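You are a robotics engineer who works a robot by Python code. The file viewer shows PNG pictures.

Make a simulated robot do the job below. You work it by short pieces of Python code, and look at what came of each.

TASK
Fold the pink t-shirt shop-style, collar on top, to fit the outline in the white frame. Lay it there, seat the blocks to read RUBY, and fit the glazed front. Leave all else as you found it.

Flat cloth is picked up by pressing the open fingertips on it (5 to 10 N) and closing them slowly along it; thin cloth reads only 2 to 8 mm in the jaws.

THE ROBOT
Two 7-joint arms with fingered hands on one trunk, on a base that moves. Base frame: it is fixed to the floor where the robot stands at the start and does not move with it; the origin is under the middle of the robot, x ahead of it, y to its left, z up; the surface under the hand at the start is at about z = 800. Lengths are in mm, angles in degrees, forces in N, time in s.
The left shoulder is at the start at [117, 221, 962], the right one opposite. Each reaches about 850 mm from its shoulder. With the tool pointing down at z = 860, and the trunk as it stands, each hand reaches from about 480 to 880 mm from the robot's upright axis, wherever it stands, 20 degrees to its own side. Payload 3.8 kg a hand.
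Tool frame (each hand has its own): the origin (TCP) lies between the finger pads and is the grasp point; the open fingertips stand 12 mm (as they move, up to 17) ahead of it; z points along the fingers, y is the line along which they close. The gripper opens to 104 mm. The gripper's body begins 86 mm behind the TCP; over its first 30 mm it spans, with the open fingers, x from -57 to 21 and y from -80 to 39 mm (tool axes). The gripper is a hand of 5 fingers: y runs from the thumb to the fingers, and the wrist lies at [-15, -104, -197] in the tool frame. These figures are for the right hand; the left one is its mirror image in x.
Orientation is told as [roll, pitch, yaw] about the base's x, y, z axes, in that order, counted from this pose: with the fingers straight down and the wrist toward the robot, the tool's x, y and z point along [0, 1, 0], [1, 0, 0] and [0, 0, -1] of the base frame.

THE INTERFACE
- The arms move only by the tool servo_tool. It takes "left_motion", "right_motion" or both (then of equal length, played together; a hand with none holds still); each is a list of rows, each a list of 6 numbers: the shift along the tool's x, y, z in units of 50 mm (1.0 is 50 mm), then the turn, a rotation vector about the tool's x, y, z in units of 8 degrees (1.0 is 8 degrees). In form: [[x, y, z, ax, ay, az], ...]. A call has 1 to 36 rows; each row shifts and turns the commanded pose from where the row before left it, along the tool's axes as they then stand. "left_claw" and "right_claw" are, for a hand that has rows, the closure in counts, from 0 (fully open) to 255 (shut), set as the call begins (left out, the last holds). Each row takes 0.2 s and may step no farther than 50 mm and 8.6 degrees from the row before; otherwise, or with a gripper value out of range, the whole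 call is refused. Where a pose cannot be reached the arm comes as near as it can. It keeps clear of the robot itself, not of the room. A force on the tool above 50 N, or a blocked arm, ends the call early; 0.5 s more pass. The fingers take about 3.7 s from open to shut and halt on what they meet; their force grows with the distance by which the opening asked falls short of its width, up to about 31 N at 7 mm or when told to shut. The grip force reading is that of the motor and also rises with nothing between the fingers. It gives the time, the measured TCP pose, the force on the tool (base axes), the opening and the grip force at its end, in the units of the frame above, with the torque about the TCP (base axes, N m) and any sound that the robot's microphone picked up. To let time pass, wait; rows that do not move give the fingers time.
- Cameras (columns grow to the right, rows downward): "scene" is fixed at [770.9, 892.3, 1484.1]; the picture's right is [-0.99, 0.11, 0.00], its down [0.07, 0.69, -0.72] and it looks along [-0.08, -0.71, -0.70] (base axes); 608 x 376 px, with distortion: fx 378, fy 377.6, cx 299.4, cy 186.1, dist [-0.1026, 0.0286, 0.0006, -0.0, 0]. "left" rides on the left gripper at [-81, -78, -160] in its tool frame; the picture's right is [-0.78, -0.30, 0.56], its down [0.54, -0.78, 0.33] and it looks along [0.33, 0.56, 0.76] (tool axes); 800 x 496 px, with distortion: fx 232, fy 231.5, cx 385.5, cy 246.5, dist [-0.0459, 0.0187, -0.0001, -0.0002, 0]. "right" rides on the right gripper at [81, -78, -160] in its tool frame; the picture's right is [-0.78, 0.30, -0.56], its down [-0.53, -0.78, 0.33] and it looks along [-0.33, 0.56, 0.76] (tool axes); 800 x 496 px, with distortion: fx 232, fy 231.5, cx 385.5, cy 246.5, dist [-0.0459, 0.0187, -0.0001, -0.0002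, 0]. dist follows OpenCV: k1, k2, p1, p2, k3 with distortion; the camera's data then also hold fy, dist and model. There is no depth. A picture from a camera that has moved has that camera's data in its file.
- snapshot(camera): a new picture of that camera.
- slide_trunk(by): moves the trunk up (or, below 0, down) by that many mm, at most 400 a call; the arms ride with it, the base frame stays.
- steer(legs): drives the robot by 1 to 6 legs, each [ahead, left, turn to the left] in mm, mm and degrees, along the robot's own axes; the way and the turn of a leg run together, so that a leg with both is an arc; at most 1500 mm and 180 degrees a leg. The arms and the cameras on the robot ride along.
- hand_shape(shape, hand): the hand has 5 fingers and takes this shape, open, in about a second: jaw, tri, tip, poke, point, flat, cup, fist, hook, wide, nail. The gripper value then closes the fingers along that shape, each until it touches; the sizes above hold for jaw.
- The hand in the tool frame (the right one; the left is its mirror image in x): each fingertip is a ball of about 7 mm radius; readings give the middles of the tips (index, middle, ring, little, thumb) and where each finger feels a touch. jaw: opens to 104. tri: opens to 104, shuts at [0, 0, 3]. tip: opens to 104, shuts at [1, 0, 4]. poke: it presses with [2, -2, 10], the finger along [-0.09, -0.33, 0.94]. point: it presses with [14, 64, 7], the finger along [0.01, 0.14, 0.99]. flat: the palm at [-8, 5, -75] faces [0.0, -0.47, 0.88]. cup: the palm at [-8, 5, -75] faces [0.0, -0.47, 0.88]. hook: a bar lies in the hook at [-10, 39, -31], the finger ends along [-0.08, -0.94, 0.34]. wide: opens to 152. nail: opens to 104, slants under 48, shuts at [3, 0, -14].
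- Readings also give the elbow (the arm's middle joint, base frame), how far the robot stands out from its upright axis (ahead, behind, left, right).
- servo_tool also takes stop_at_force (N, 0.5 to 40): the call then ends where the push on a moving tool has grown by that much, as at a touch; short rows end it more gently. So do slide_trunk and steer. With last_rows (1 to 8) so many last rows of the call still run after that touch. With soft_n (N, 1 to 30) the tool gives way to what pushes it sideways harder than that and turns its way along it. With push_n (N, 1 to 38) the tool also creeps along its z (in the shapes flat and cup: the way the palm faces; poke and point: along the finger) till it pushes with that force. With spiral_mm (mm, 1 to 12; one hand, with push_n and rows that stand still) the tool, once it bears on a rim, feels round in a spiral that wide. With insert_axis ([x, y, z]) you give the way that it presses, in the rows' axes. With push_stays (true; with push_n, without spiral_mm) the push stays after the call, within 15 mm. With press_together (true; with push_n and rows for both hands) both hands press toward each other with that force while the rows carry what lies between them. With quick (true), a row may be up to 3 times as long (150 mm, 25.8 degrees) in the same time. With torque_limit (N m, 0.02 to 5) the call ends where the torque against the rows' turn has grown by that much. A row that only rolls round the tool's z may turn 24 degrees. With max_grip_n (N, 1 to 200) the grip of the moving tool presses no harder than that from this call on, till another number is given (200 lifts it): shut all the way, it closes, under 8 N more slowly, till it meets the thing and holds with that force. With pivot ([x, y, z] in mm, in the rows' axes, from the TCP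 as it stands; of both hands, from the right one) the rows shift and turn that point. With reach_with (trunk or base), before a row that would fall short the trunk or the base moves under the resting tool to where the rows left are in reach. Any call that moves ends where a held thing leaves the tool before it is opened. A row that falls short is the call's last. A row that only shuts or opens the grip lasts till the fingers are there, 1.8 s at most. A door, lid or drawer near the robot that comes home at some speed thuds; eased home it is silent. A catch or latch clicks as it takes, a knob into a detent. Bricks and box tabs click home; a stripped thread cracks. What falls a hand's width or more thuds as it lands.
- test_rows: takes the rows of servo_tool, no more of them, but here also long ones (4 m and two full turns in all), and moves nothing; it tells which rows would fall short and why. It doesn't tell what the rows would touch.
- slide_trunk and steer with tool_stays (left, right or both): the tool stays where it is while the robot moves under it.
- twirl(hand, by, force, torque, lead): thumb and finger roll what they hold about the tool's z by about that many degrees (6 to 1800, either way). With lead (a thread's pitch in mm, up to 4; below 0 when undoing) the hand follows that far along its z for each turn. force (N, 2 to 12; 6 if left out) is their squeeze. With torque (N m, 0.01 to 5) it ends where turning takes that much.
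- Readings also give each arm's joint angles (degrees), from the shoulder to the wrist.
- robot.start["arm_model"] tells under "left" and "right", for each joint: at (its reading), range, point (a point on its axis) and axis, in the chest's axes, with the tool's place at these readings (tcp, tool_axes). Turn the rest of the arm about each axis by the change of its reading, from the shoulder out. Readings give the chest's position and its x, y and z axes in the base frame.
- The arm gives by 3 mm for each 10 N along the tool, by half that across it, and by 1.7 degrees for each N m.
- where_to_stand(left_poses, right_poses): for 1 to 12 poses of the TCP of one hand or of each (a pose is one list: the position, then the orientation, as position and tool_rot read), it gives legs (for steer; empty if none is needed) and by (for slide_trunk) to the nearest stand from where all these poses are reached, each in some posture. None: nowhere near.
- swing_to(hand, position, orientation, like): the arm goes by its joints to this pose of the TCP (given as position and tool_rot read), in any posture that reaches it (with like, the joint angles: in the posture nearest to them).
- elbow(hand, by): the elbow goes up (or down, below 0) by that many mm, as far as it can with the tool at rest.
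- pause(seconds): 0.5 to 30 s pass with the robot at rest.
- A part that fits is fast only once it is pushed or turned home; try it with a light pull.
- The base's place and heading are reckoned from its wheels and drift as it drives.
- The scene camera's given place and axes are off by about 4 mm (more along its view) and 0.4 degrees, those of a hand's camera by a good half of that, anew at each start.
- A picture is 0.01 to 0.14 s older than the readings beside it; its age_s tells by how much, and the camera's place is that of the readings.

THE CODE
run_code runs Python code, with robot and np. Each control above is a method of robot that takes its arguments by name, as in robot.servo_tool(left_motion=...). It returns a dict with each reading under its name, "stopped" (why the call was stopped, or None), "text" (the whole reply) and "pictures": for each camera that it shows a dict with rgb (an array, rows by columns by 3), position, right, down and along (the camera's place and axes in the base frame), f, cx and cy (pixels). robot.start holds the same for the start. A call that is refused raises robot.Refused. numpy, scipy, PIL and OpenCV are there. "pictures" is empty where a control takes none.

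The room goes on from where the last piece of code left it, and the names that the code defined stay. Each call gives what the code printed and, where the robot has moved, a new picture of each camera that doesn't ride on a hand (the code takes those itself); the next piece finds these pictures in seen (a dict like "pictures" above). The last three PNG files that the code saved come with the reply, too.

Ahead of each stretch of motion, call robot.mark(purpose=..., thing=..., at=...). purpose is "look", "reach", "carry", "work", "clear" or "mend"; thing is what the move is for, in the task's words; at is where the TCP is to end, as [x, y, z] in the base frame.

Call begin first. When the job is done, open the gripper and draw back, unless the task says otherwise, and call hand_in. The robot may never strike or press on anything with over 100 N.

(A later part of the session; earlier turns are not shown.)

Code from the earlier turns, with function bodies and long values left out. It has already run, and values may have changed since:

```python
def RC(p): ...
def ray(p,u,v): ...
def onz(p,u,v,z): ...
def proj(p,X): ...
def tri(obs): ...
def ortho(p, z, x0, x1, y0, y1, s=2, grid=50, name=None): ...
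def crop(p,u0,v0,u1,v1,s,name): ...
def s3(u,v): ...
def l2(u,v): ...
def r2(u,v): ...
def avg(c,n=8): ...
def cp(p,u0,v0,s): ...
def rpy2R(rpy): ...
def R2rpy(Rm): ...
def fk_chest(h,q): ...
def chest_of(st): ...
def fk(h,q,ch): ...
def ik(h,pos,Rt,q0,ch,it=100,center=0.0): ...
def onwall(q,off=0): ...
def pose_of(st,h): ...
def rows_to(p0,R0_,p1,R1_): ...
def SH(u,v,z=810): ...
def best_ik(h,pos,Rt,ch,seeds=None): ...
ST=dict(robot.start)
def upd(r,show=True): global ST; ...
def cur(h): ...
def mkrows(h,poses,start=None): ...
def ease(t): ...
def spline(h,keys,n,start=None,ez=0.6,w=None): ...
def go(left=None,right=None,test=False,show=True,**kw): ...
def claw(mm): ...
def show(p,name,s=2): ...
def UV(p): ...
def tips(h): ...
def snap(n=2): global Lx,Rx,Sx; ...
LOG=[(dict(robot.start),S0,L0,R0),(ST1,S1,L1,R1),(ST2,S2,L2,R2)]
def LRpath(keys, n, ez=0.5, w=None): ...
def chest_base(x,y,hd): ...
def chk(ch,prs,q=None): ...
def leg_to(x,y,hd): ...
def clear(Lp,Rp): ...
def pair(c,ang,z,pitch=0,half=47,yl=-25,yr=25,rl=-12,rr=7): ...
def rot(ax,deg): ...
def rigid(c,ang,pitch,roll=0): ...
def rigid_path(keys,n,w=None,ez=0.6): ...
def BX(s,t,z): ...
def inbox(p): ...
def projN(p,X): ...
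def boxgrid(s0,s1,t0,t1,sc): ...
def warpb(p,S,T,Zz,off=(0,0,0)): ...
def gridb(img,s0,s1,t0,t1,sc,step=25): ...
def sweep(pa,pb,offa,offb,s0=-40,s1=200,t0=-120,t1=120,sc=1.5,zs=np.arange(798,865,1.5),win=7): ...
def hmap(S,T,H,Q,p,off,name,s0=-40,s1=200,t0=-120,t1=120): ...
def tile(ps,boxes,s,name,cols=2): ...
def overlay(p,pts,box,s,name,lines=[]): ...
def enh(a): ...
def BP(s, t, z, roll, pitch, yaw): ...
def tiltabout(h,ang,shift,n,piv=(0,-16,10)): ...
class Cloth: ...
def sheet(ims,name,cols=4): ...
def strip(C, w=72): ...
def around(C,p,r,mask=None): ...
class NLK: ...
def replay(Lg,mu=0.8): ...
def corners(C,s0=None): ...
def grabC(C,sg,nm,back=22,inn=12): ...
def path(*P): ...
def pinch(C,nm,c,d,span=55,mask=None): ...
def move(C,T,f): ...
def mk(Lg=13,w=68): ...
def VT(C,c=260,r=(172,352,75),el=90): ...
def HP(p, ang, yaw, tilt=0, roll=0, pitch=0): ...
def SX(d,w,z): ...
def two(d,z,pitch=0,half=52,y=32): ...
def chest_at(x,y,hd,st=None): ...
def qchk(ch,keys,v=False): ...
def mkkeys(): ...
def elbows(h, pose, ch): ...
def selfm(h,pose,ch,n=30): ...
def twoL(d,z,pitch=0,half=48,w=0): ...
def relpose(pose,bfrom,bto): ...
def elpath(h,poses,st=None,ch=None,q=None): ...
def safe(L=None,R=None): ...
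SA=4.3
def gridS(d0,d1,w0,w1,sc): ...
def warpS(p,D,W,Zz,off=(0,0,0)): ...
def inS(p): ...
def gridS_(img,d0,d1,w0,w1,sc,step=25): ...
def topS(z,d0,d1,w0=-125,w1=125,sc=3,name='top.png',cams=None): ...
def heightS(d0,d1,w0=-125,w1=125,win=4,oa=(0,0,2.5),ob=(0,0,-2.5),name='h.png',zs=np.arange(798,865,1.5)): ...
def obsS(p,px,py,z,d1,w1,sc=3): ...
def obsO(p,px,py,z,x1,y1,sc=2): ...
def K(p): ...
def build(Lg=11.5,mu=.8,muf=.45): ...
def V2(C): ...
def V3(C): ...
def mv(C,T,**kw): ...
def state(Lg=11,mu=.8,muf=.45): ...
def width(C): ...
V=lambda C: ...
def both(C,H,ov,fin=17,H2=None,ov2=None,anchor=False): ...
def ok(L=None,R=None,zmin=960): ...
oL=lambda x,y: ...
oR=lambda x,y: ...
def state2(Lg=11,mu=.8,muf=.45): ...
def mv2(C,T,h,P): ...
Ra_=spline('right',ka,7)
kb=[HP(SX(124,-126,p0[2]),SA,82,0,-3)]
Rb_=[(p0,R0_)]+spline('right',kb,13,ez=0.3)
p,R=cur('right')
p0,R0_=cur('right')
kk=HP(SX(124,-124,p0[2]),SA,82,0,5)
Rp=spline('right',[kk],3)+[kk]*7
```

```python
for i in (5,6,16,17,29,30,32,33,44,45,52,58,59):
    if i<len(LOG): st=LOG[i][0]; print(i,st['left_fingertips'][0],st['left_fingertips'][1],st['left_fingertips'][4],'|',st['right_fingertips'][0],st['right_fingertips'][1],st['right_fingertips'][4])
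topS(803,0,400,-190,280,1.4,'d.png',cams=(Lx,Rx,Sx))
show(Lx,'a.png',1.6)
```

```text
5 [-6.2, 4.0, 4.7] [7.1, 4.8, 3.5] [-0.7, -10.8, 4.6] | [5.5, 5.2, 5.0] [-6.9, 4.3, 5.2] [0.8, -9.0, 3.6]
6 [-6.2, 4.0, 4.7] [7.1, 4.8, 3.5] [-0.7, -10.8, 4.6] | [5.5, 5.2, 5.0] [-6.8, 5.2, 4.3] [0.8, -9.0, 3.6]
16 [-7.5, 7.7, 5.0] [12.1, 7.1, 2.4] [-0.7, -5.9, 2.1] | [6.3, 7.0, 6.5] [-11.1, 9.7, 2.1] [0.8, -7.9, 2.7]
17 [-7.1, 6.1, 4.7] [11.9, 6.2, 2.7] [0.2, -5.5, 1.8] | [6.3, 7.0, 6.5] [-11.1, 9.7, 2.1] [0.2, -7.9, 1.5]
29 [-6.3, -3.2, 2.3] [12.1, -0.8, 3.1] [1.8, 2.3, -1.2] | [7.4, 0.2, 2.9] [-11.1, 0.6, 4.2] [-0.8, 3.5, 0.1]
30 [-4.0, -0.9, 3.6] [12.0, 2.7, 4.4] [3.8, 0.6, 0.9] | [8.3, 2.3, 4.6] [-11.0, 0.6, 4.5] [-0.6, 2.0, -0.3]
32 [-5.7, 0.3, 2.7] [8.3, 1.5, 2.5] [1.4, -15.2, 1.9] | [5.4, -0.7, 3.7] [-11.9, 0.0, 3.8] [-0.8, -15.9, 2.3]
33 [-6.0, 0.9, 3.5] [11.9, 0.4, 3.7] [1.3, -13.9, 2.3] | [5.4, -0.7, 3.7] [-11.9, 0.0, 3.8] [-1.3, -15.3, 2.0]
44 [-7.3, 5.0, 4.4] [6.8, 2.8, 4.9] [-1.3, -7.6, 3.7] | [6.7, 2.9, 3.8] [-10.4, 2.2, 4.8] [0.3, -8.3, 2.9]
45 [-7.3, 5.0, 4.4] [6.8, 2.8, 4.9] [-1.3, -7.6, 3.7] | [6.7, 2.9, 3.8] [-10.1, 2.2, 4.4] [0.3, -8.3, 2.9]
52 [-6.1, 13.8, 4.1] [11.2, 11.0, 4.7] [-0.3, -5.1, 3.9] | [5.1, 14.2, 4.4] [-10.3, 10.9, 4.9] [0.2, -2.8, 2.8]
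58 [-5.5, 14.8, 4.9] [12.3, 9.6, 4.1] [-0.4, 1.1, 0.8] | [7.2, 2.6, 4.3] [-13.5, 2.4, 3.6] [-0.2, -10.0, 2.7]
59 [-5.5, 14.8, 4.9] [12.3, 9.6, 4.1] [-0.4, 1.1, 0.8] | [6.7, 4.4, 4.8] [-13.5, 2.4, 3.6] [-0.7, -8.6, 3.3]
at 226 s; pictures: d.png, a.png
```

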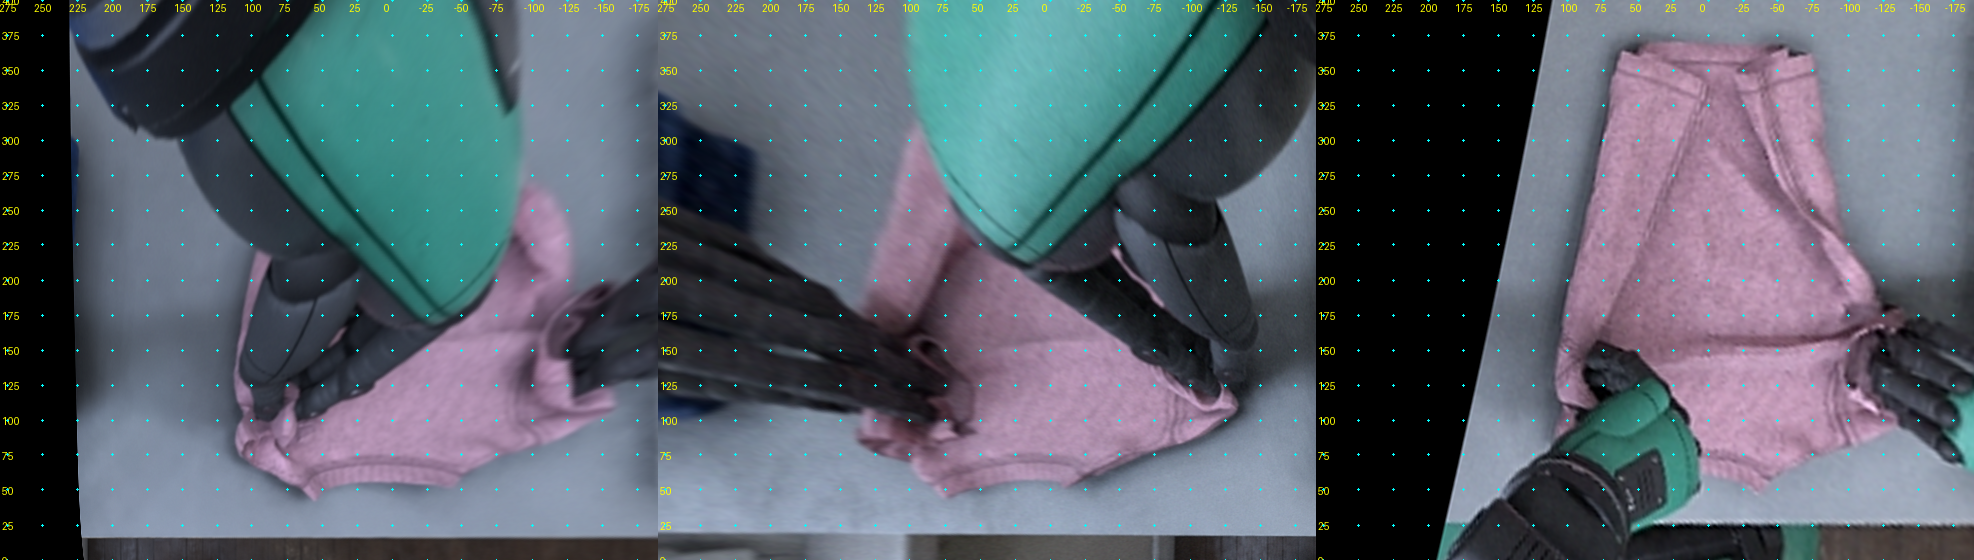

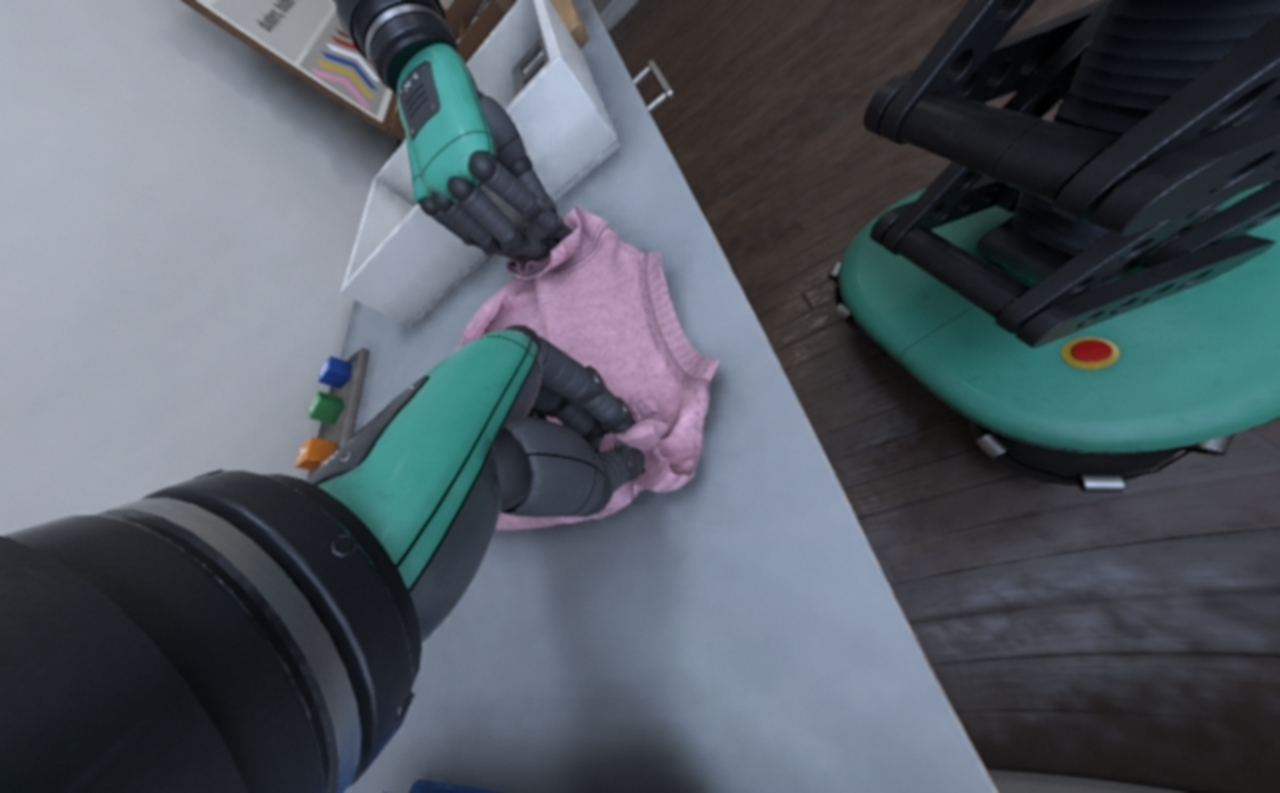

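```python
pl,Rl=cur('left'); pr,Rr=cur('right')
kl=HP(SX(120,146,pl[2]),SA,-82,0,3); kr=HP(SX(124,-138,pr[2]),SA,82,0,0)
Lp=spline('left',[kl],13,ez=0.3); Rp=spline('right',[kr],13,ez=0.3)
good=ok(Lp,Rp,955)
for nm,t in (('thumb outer',[0,-44,-45]),('body',[0,-80,-90])): 
    X=kr[0]+kr[1]@np.array(t); print(nm,inbox(X)); X=kl[0]+kl[1]@np.array([0,t[1]-4,t[2]]); print(' left',inS(X))
if good:
    robot.mark(purpose='mend',thing='pink t-shirt (smooth the left sleeve outward)',at=list(map(float,kl[0])))
    r=go(Lp,Rp,left_claw=claw(30),push_n=4)
    snap(2)
    crop(Lx,280,150,580,420,4,'a.png')
    topS(803,0,400,-190,240,1.5,'d.png',cams=(Lx,Rx,Sx))
```

```text
left err 0.0 lowest elbow [191. 835. 928.] max y 837.0 end [190. 837. 940.] q end [101.  59. -66.  94. 114. -86. -57.] max q4 102.0
right err 0.0 lowest elbow [446. -33. 979.] max y -30.0 end [447. -30. 985.] q end [119.  56. -90. 118. 102. -57.  -9.] max q4 119.0
hands 153
thumb outer [-48.9 134.8 856.8]
 left [113.3 191.1 864.9]
body [-53.9  99.2 901.8]
 left [108.3 224.4 911.7]
t 229.3 stopped: None
  left [507.9, 672.1, 817.9] [0.2, 3.1, -77.8] F [-0.6, -2.3, 3.9] gap 31.7 gf 0.1 el [193.0, 835.0, 931.0] q [97.8, 58.1, -61.6, 94.4, 112.2, -88.0, -56.3]
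  right [533.7, 390.0, 812.3] [0.0, 0.1, 86.5] F [-0.7, 3.3, 4.3] gap 0.0 gf 30.7 el [449.0, -29.0, 985.0] q [119.4, 55.9, -89.4, 118.5, 102.3, -57.3, -9.5]
 extra {"left joints allow a turn about the tool's z of": [120.0, -230.0], "right joints allow a turn about the tool's z of": [200.0, -170.0], 'stops so far': 1}
at 229 s; pictures: scene, a.png, d.png
```

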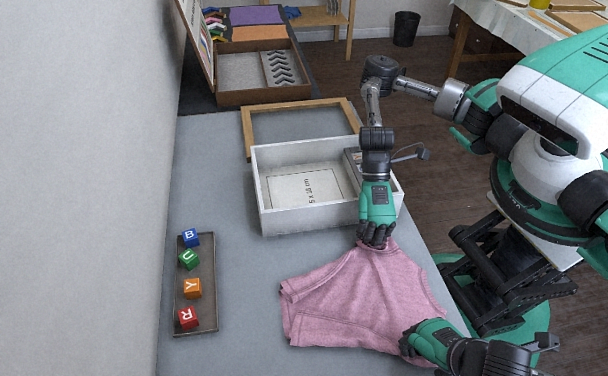

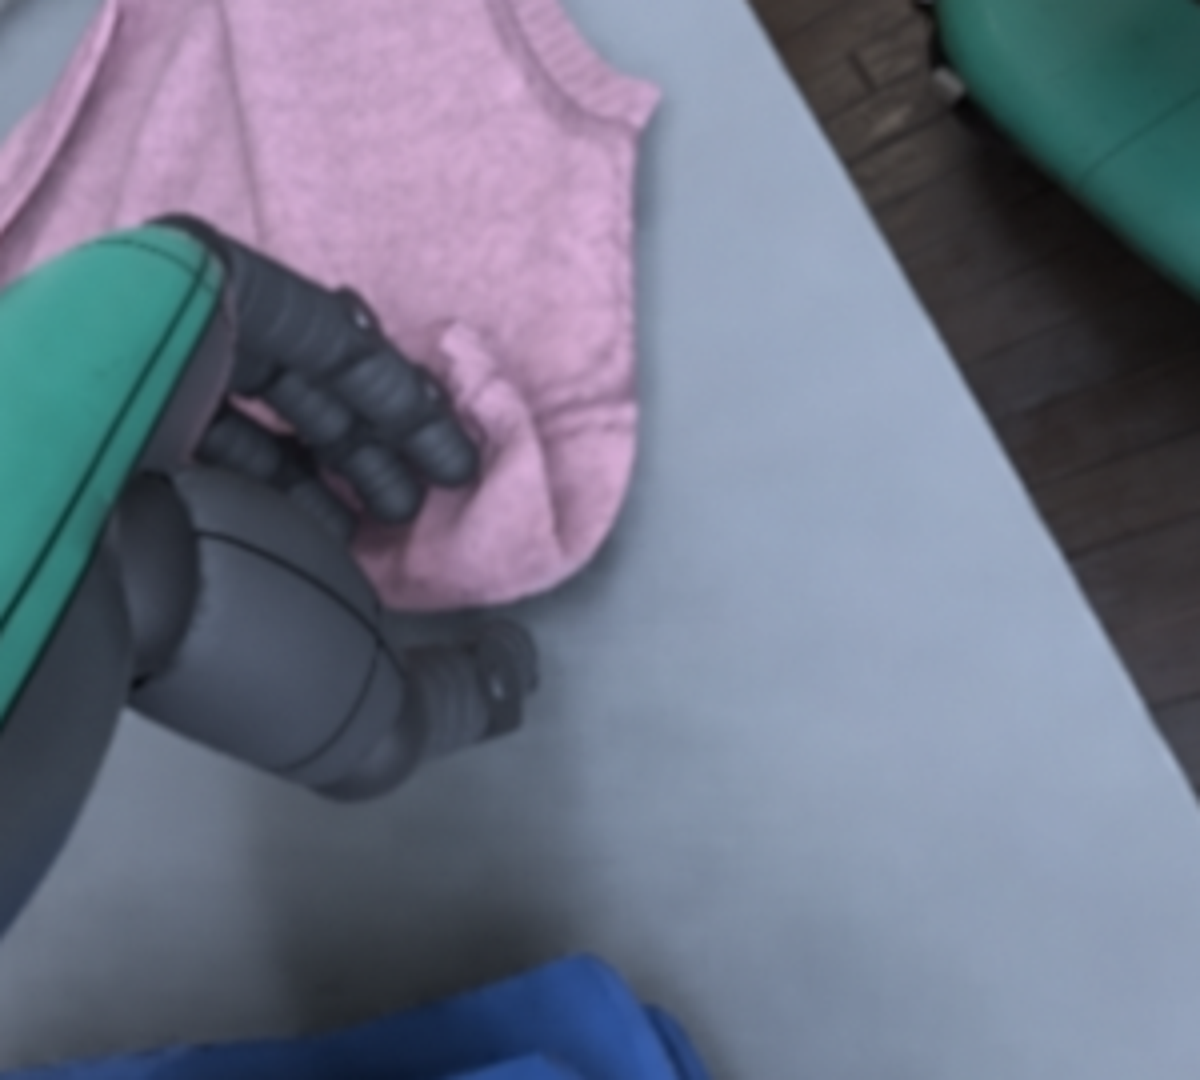

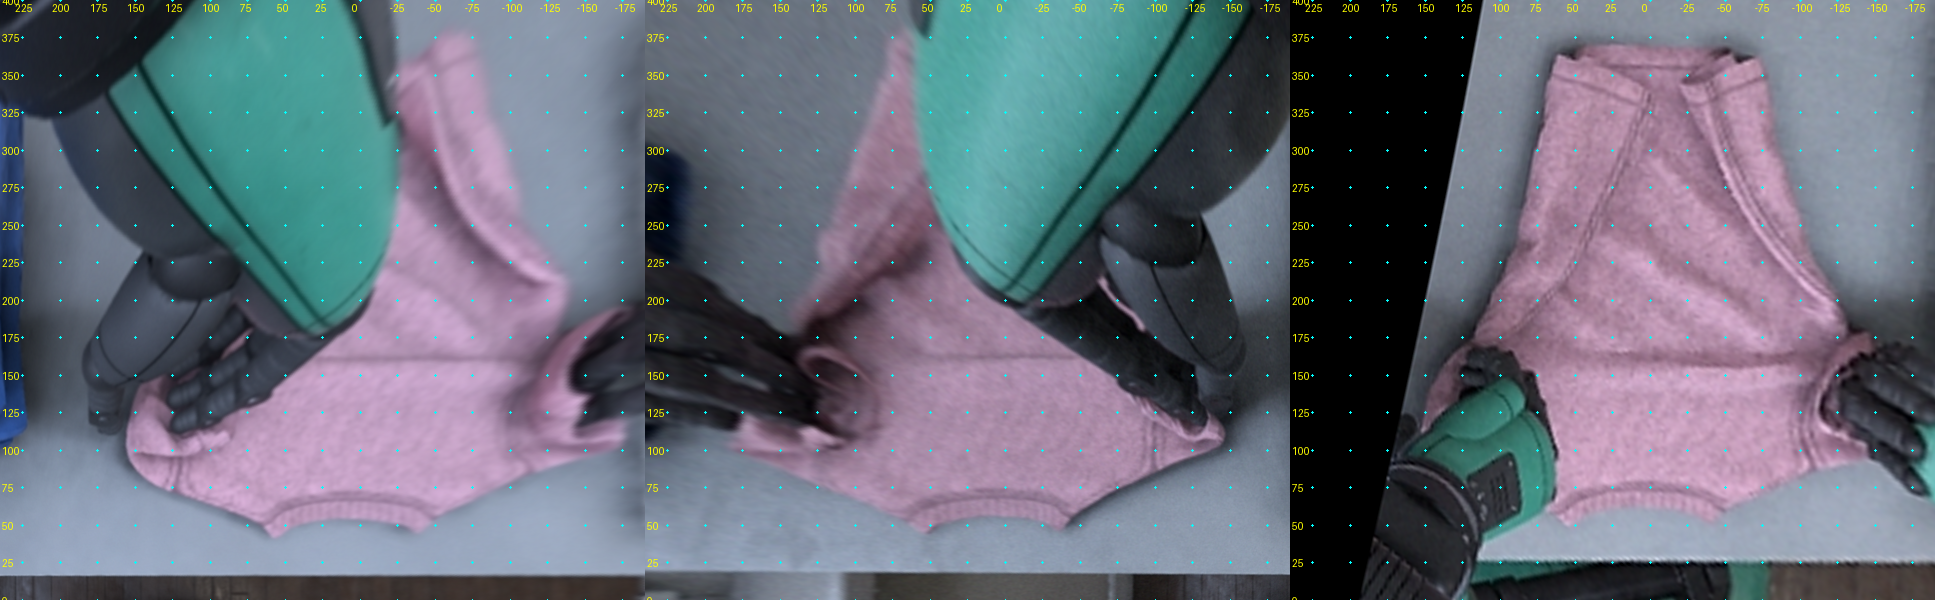

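```python
pl,Rl=cur('left')
kk=HP(SX(121,149,pl[2]),SA,-82,0,-5)
Lp=spline('left',[kk],3)+[kk]*6
robot.mark(purpose='mend',thing='pink t-shirt (pinch the left sleeve alone)',at=list(map(float,kk[0])))
r=go(Lp,None,left_claw=255,push_n=5)
print(ST['left_fingertips'])
snap(1); crop(Lx,320,180,540,380,5,'a.png')
k3=[HP(SX(124,-124,842),SA,82,0,0),HP(SX(124,-70,874),SA,82,0,5),HP(SX(124,-15,866),SA,82,0,14),HP(SX(124,14,850),SA,82,0,18)]
R3=spline('right',k3,12)
k4=[HP(SX(124,12,832),SA,82,0,12),HP(SX(124,3,817),SA,82,0,2)]
R4=spline('right',k4,6,start=k3[-1])
ok([cur('left')]*18,R3+R4,955)
```

```text
t 231.5 stopped: None
  left [509.6, 675.6, 816.1] [-0.7, -4.9, -78.0] F [-0.5, -1.6, 4.0] gap 0.0 gf 31.0 el [184.9, 836.8, 922.2] q [94.1, 59.2, -59.0, 91.0, 118.7, -86.4, -61.4]
  right [533.7, 389.9, 812.2] [0.0, 0.2, 86.5] F [-0.8, 2.1, 4.6] gap 0.0 gf 31.1 el [449.0, -29.0, 985.0] q [119.4, 55.9, -89.4, 118.5, 102.3, -57.3, -9.5]
 extra {'left_mean force': [0.18, -1.67, 3.98], 'right_mean force': [-0.73, 2.46, 4.37], "left joints allow a turn about the tool's z of": [110.0, -230.0], 'stops so far': 1}
[[-6.6, 5.6, 5.1], [10.8, 3.4, 4.4], [27.8, -0.3, -0.6], [43.3, 2.4, -12.1], [0.4, -4.9, 1.9]]
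left err 0.0 lowest elbow [185. 837. 922.] max y 837.0 end [185. 837. 922.] q end [ 94.  59. -59.  91. 119. -86. -61.] max q4 91.0
right err 0.0 lowest elbow [488.  55. 986.] max y 91.0 end [ 494.   91. 1002.] q end [121.  30. -92. 103.  97. -52.   3.] max q4 118.0
hands 72
at 232 s; pictures: scene, a.png
```

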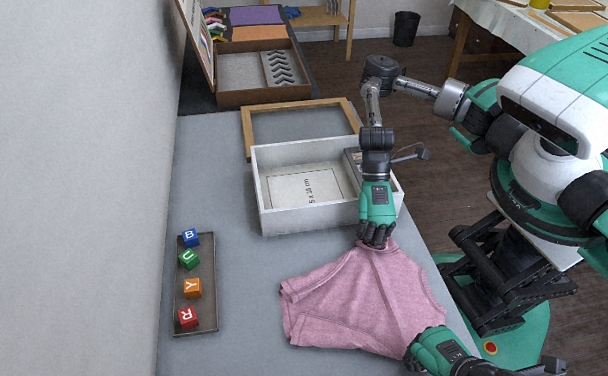

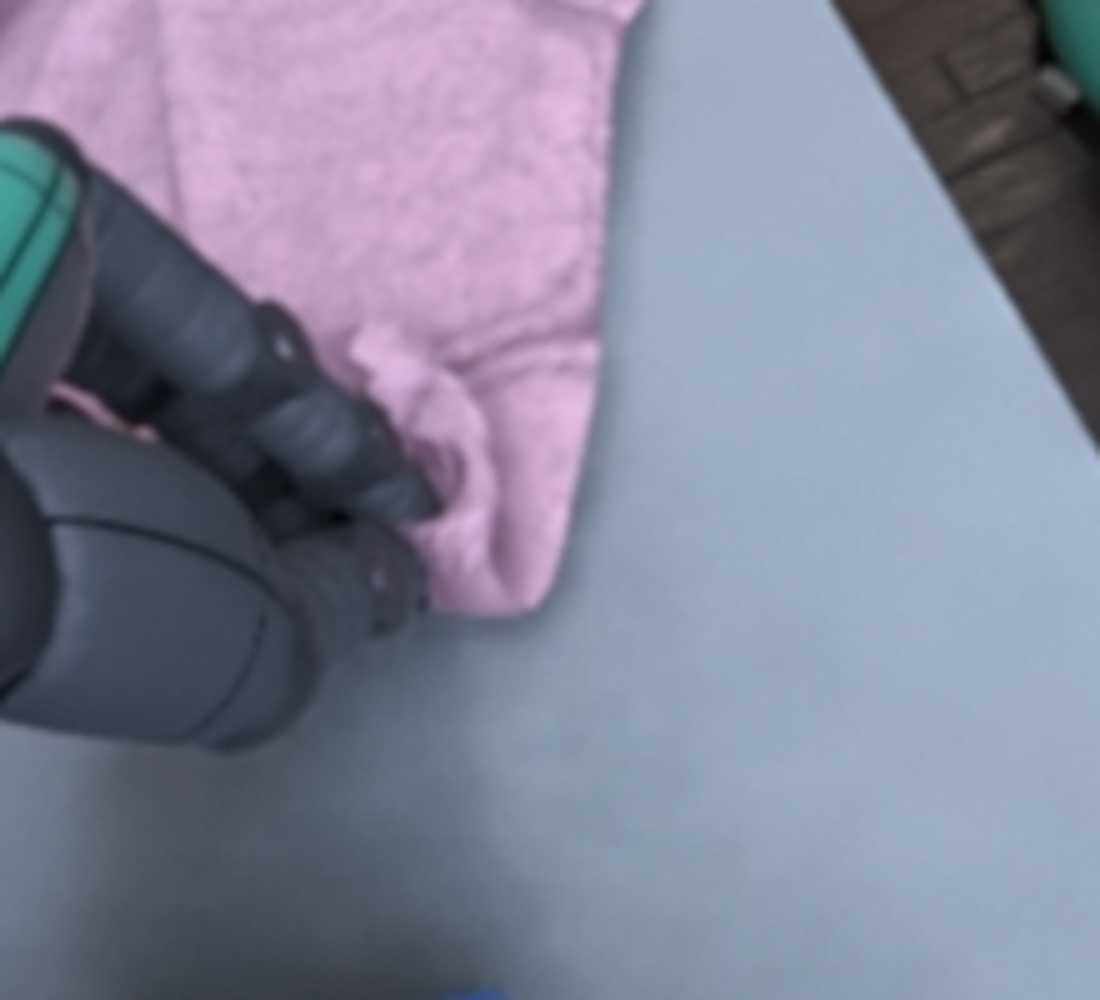

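```python
robot.mark(purpose='mend',thing='pink t-shirt (fold the right side over the back)',at=list(map(float,k4[-1][0])))
r=go(None,R3)
snap(2)
crop(Rx,230,180,490,420,4,'a.png')
topS(803,0,400,-150,200,1.7,'d.png',cams=(Lx,Rx,Sx))
```

```text
t 234.7 stopped: None
  left [510.1, 675.9, 816.4] [-0.7, -4.9, -77.9] F [-0.2, -0.4, 6.2] gap 0.0 gf 31.1 el [185.0, 836.9, 922.8] q [94.0, 59.2, -59.1, 90.8, 118.6, -86.4, -61.5]
  right [522.7, 540.2, 847.7] [2.5, -17.7, 85.9] F [-1.7, 0.1, 1.7] gap 0.0 gf 31.9 el [488.8, 55.0, 980.1] q [115.9, 37.7, -87.3, 108.9, 96.0, -39.0, 0.9]
 extra {"right joints allow a turn about the tool's z of": [170.0, -160.0], 'stops so far': 1}
at 235 s; pictures: scene, a.png, d.png
```

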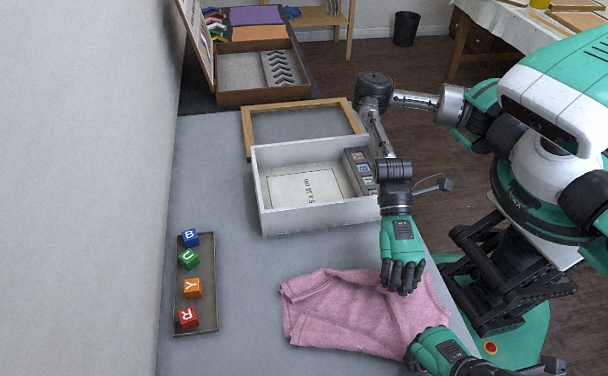

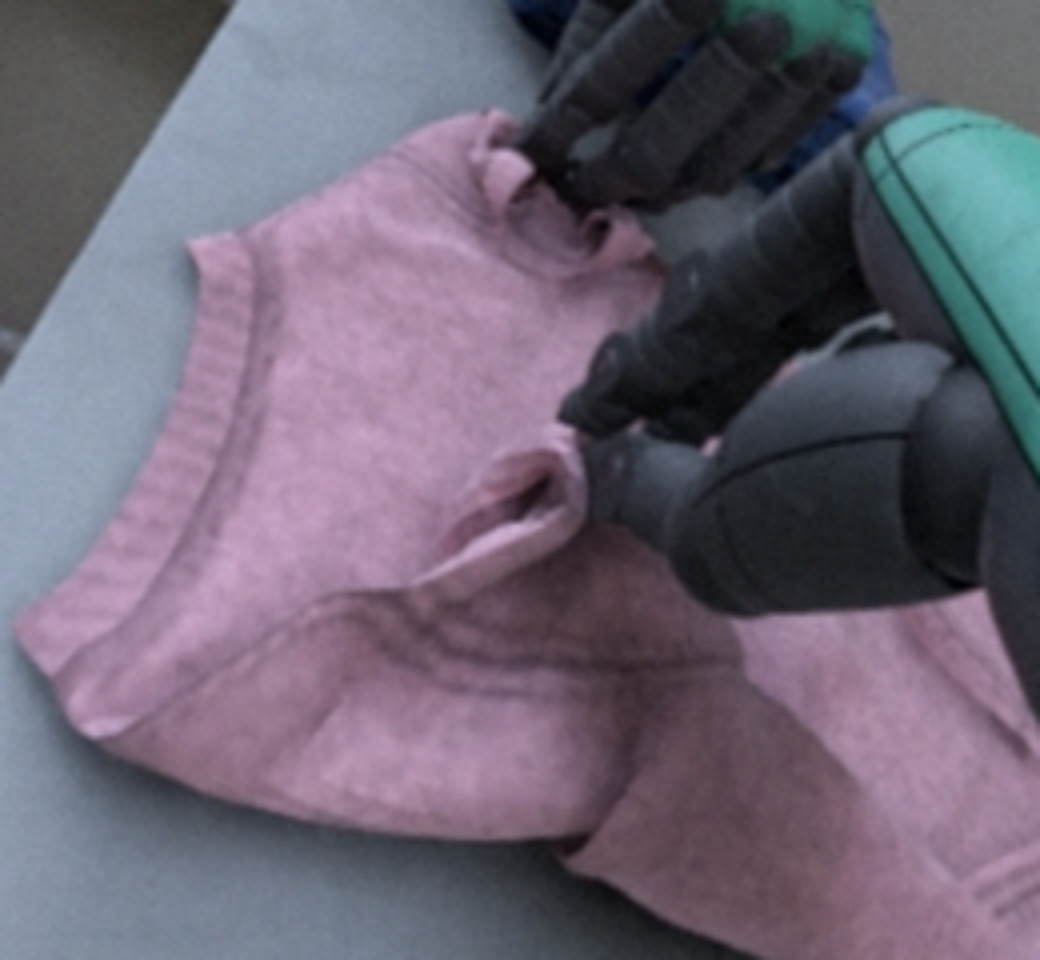

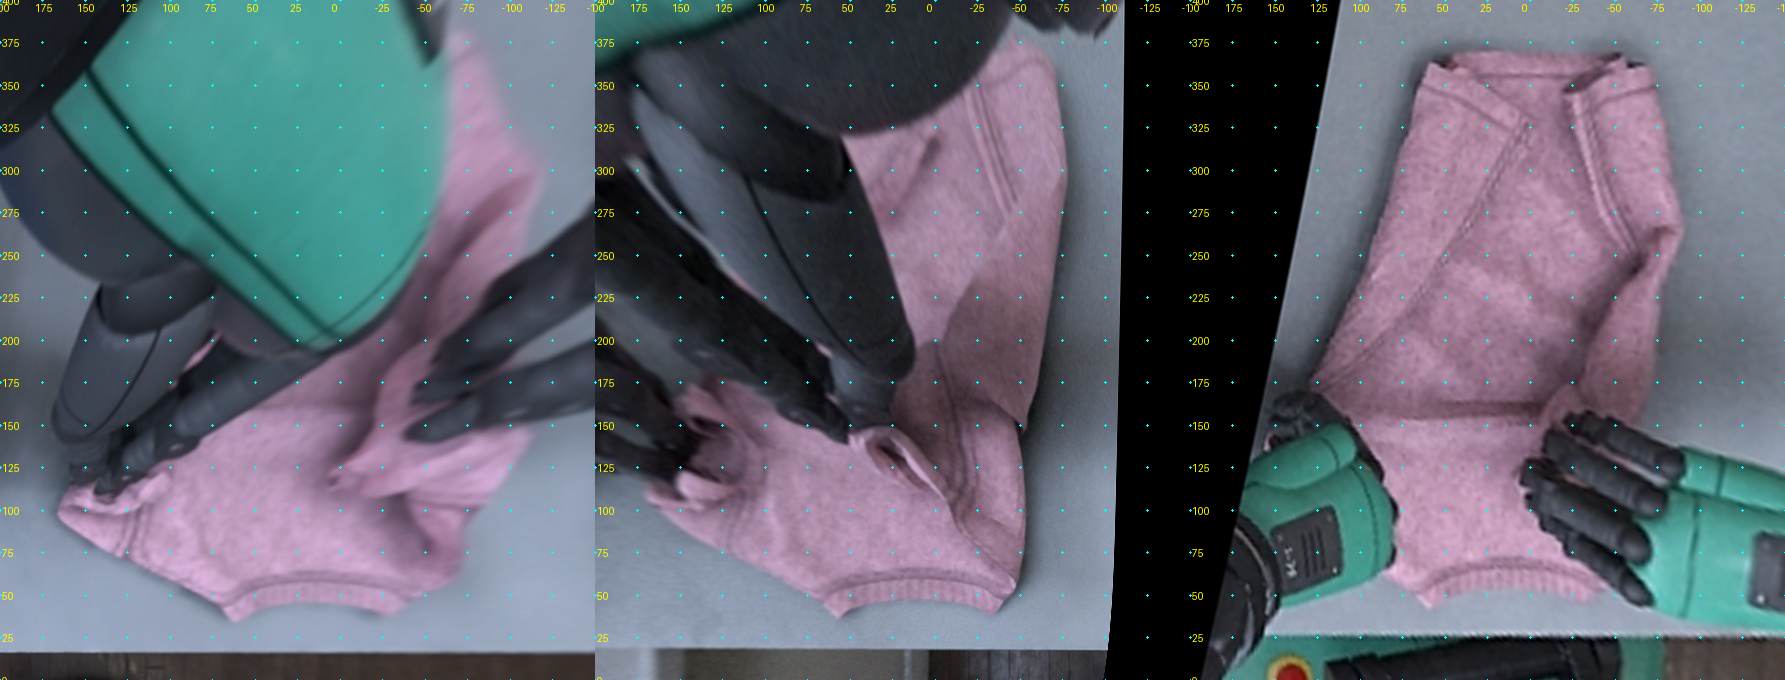

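```python
k3=[HP(SX(124,26,862),SA,82,0,22),HP(SX(125,46,858),SA,82,0,25)]
k4=[HP(SX(125,42,844),SA,82,0,23),HP(SX(124,22,833),SA,82,0,17)]
Rp=spline('right',k3+k4,11,ez=0.3,w=[1,1,0.8,1.1])
if ok([cur('left')]*11,Rp,950):
    r=go(None,Rp)
    snap(2)
    crop(Rx,230,180,490,420,4,'a.png')
    topS(803,0,400,-150,200,1.7,'d.png',cams=(Lx,Rx,Sx))
```

```text
left err 0.0 lowest elbow [185. 836. 923.] max y 836.0 end [185. 836. 923.] q end [ 94.  59. -59.  91. 119. -86. -62.] max q4 91.0
right err 0.0 lowest elbow [493.  69. 971.] max y 69.0 end [491.  64. 977.] q end [115.  36. -89. 108.  94. -38.   2.] max q4 109.0
hands 57
t 237.4 stopped: None
  left [510.1, 675.9, 816.4] [-0.7, -4.9, -77.9] F [0.0, -0.3, 6.0] gap 0.0 gf 31.1 el [185.0, 836.9, 922.8] q [94.1, 59.2, -59.1, 90.9, 118.6, -86.4, -61.5]
  right [522.3, 548.4, 833.2] [2.6, -16.8, 86.1] F [-1.3, 0.4, 1.7] gap 0.0 gf 31.3 el [492.0, 65.1, 976.1] q [115.4, 35.7, -88.7, 107.5, 94.8, -38.4, 1.3]
 extra {"right joints allow a turn about the tool's z of": [170.0, -160.0], 'stops so far': 1}
at 237 s; pictures: scene, a.png, d.png
```

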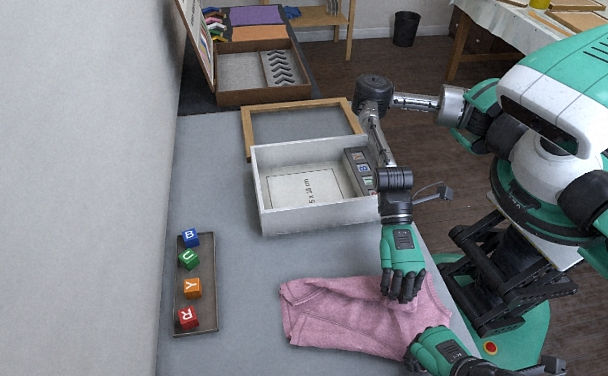

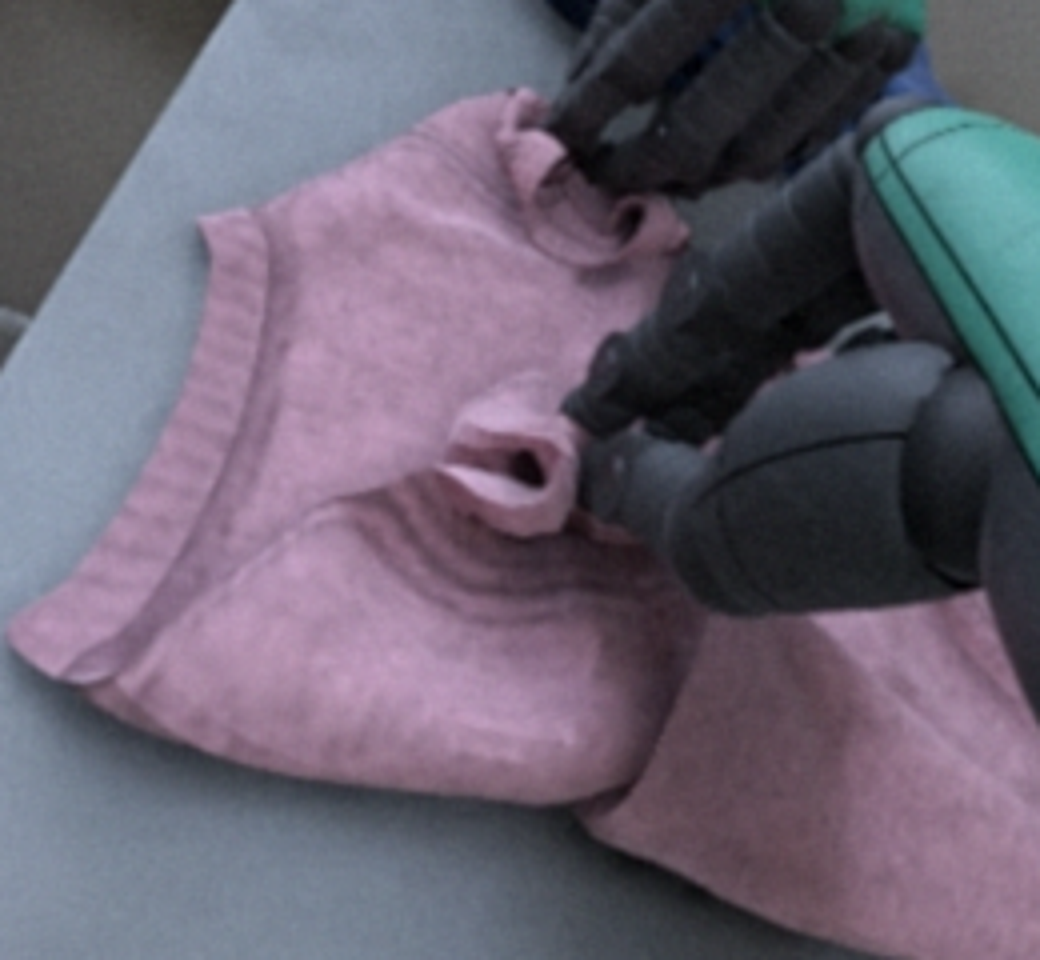

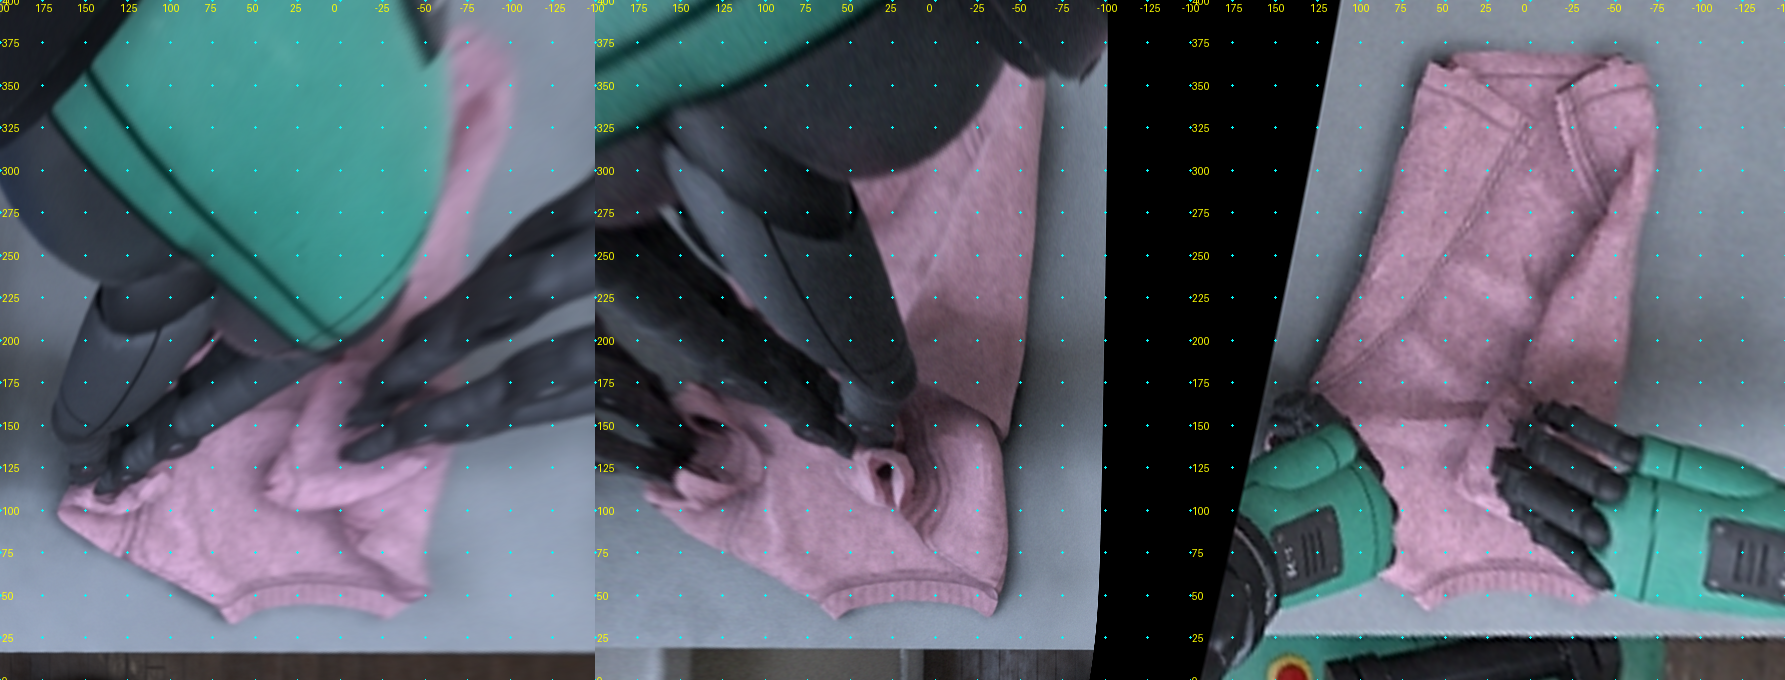

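```python
k4=[HP(SX(124,6,829),SA,82,0,10),HP(SX(124,-5,817),SA,82,0,2)]
Rp=spline('right',k4,5,ez=0.4)
if ok([cur('left')]*5,Rp,950):
    r=go(None,Rp)
    snap(1)
    crop(Rx,230,180,490,420,4,'a.png')
    topS(803,0,400,-150,200,1.7,'d.png',cams=(Lx,Rx,Sx))
```

```text
left err 0.0 lowest elbow [185. 836. 923.] max y 836.0 end [185. 836. 923.] q end [ 94.  59. -59.  91. 119. -86. -62.] max q4 91.0
right err 0.0 lowest elbow [491.  65. 981.] max y 83.0 end [494.  83. 997.] q end [120.  32. -91. 104.  96. -53.   3.] max q4 107.0
hands 71
t 238.9 stopped: None
  left [510.1, 675.8, 816.4] [-0.7, -4.9, -77.9] F [0.0, -0.2, 6.0] gap 0.0 gf 31.7 el [185.0, 836.9, 922.8] q [94.1, 59.2, -59.1, 90.9, 118.6, -86.4, -61.5]
  right [524.1, 521.6, 817.7] [0.2, -2.2, 86.2] F [-0.8, 0.8, 2.0] gap 0.0 gf 30.9 el [494.2, 82.8, 998.8] q [120.4, 32.0, -91.0, 104.6, 95.9, -52.4, 2.8]
 extra {"right joints allow a turn about the tool's z of": [180.0, -150.0], 'stops so far': 1}
at 239 s; pictures: scene, a.png, d.png
```

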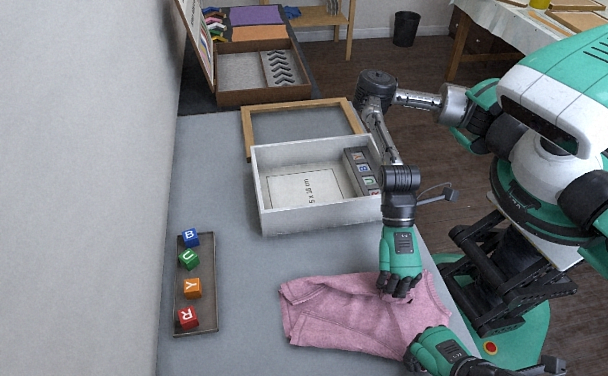

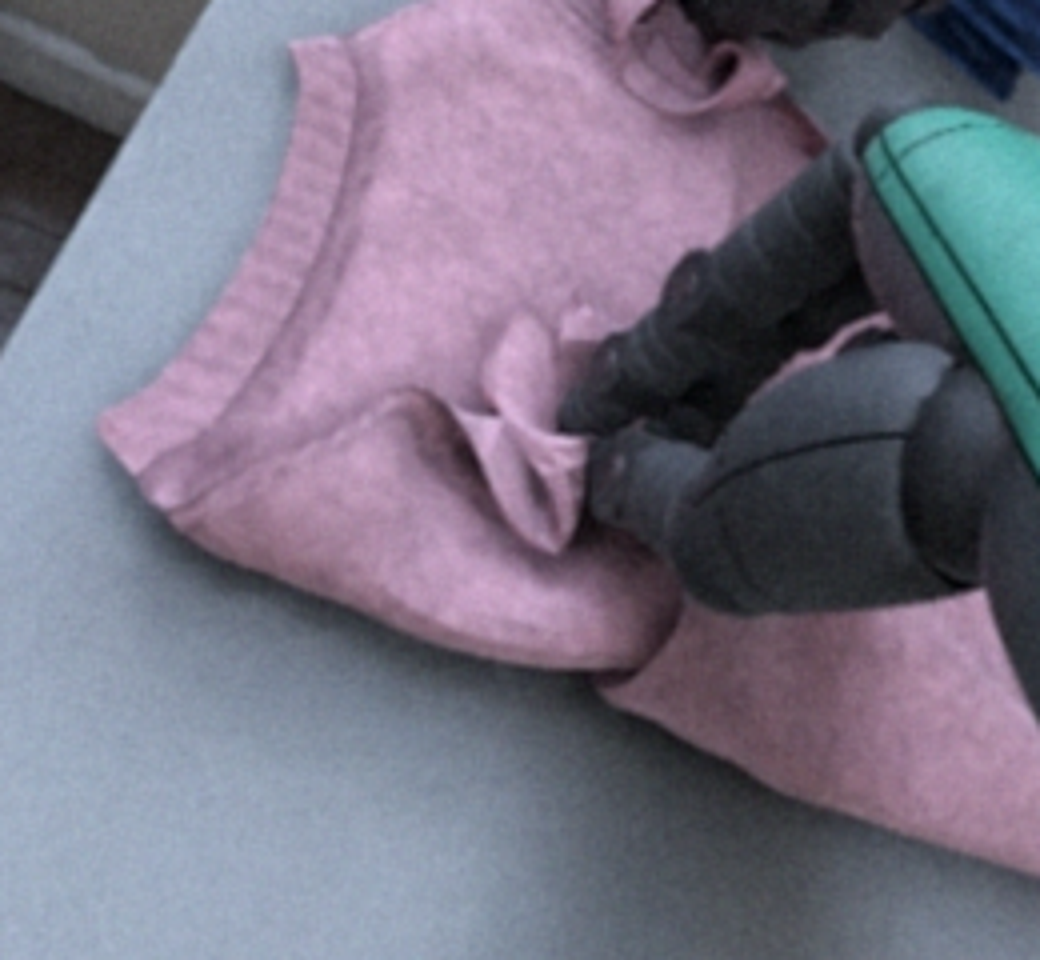

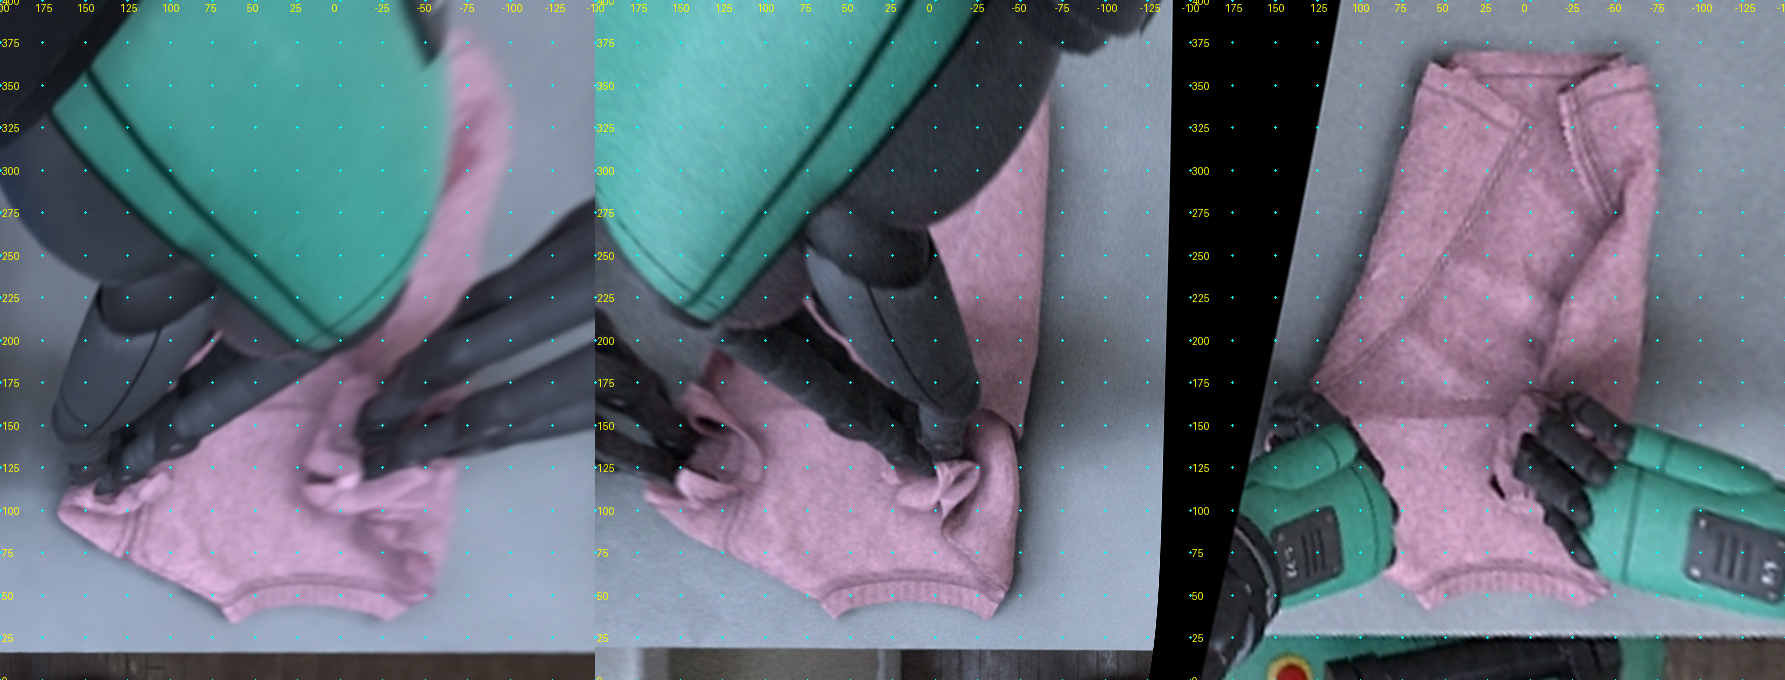

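```python
p0,R0_=cur('right')
kk=HP(SX(125,21,p0[2]-1),SA,82,0,0)
Rp=spline('right',[kk],7,ez=0.3)
robot.mark(purpose='mend',thing='pink t-shirt (spread the right sleeve and let go)',at=list(map(float,kk[0])))
r=go(None,Rp,right_claw=claw(24),push_n=2.5)
snap(1)
crop(Rx,230,180,490,420,4,'a.png')
topS(803,0,400,-150,200,1.7,'d.png',cams=(Lx,Rx,Sx))
```

```text
t 240.8 stopped: None
  left [510.1, 675.8, 816.4] [-0.7, -4.9, -77.9] F [0.0, -0.2, 6.0] gap 0.0 gf 31.1 el [185.0, 836.9, 922.8] q [94.1, 59.2, -59.1, 90.9, 118.6, -86.4, -61.5]
  right [523.5, 548.0, 814.5] [0.2, 0.2, 86.2] F [-0.8, 0.0, 1.2] gap 17.2 gf 2.5 el [498.0, 116.0, 1000.9] q [120.5, 25.3, -91.1, 98.7, 95.8, -54.5, 3.5]
 extra {"right joints allow a turn about the tool's z of": [170.0, -100.0], 'stops so far': 1}
at 241 s; pictures: scene, a.png, d.png
```

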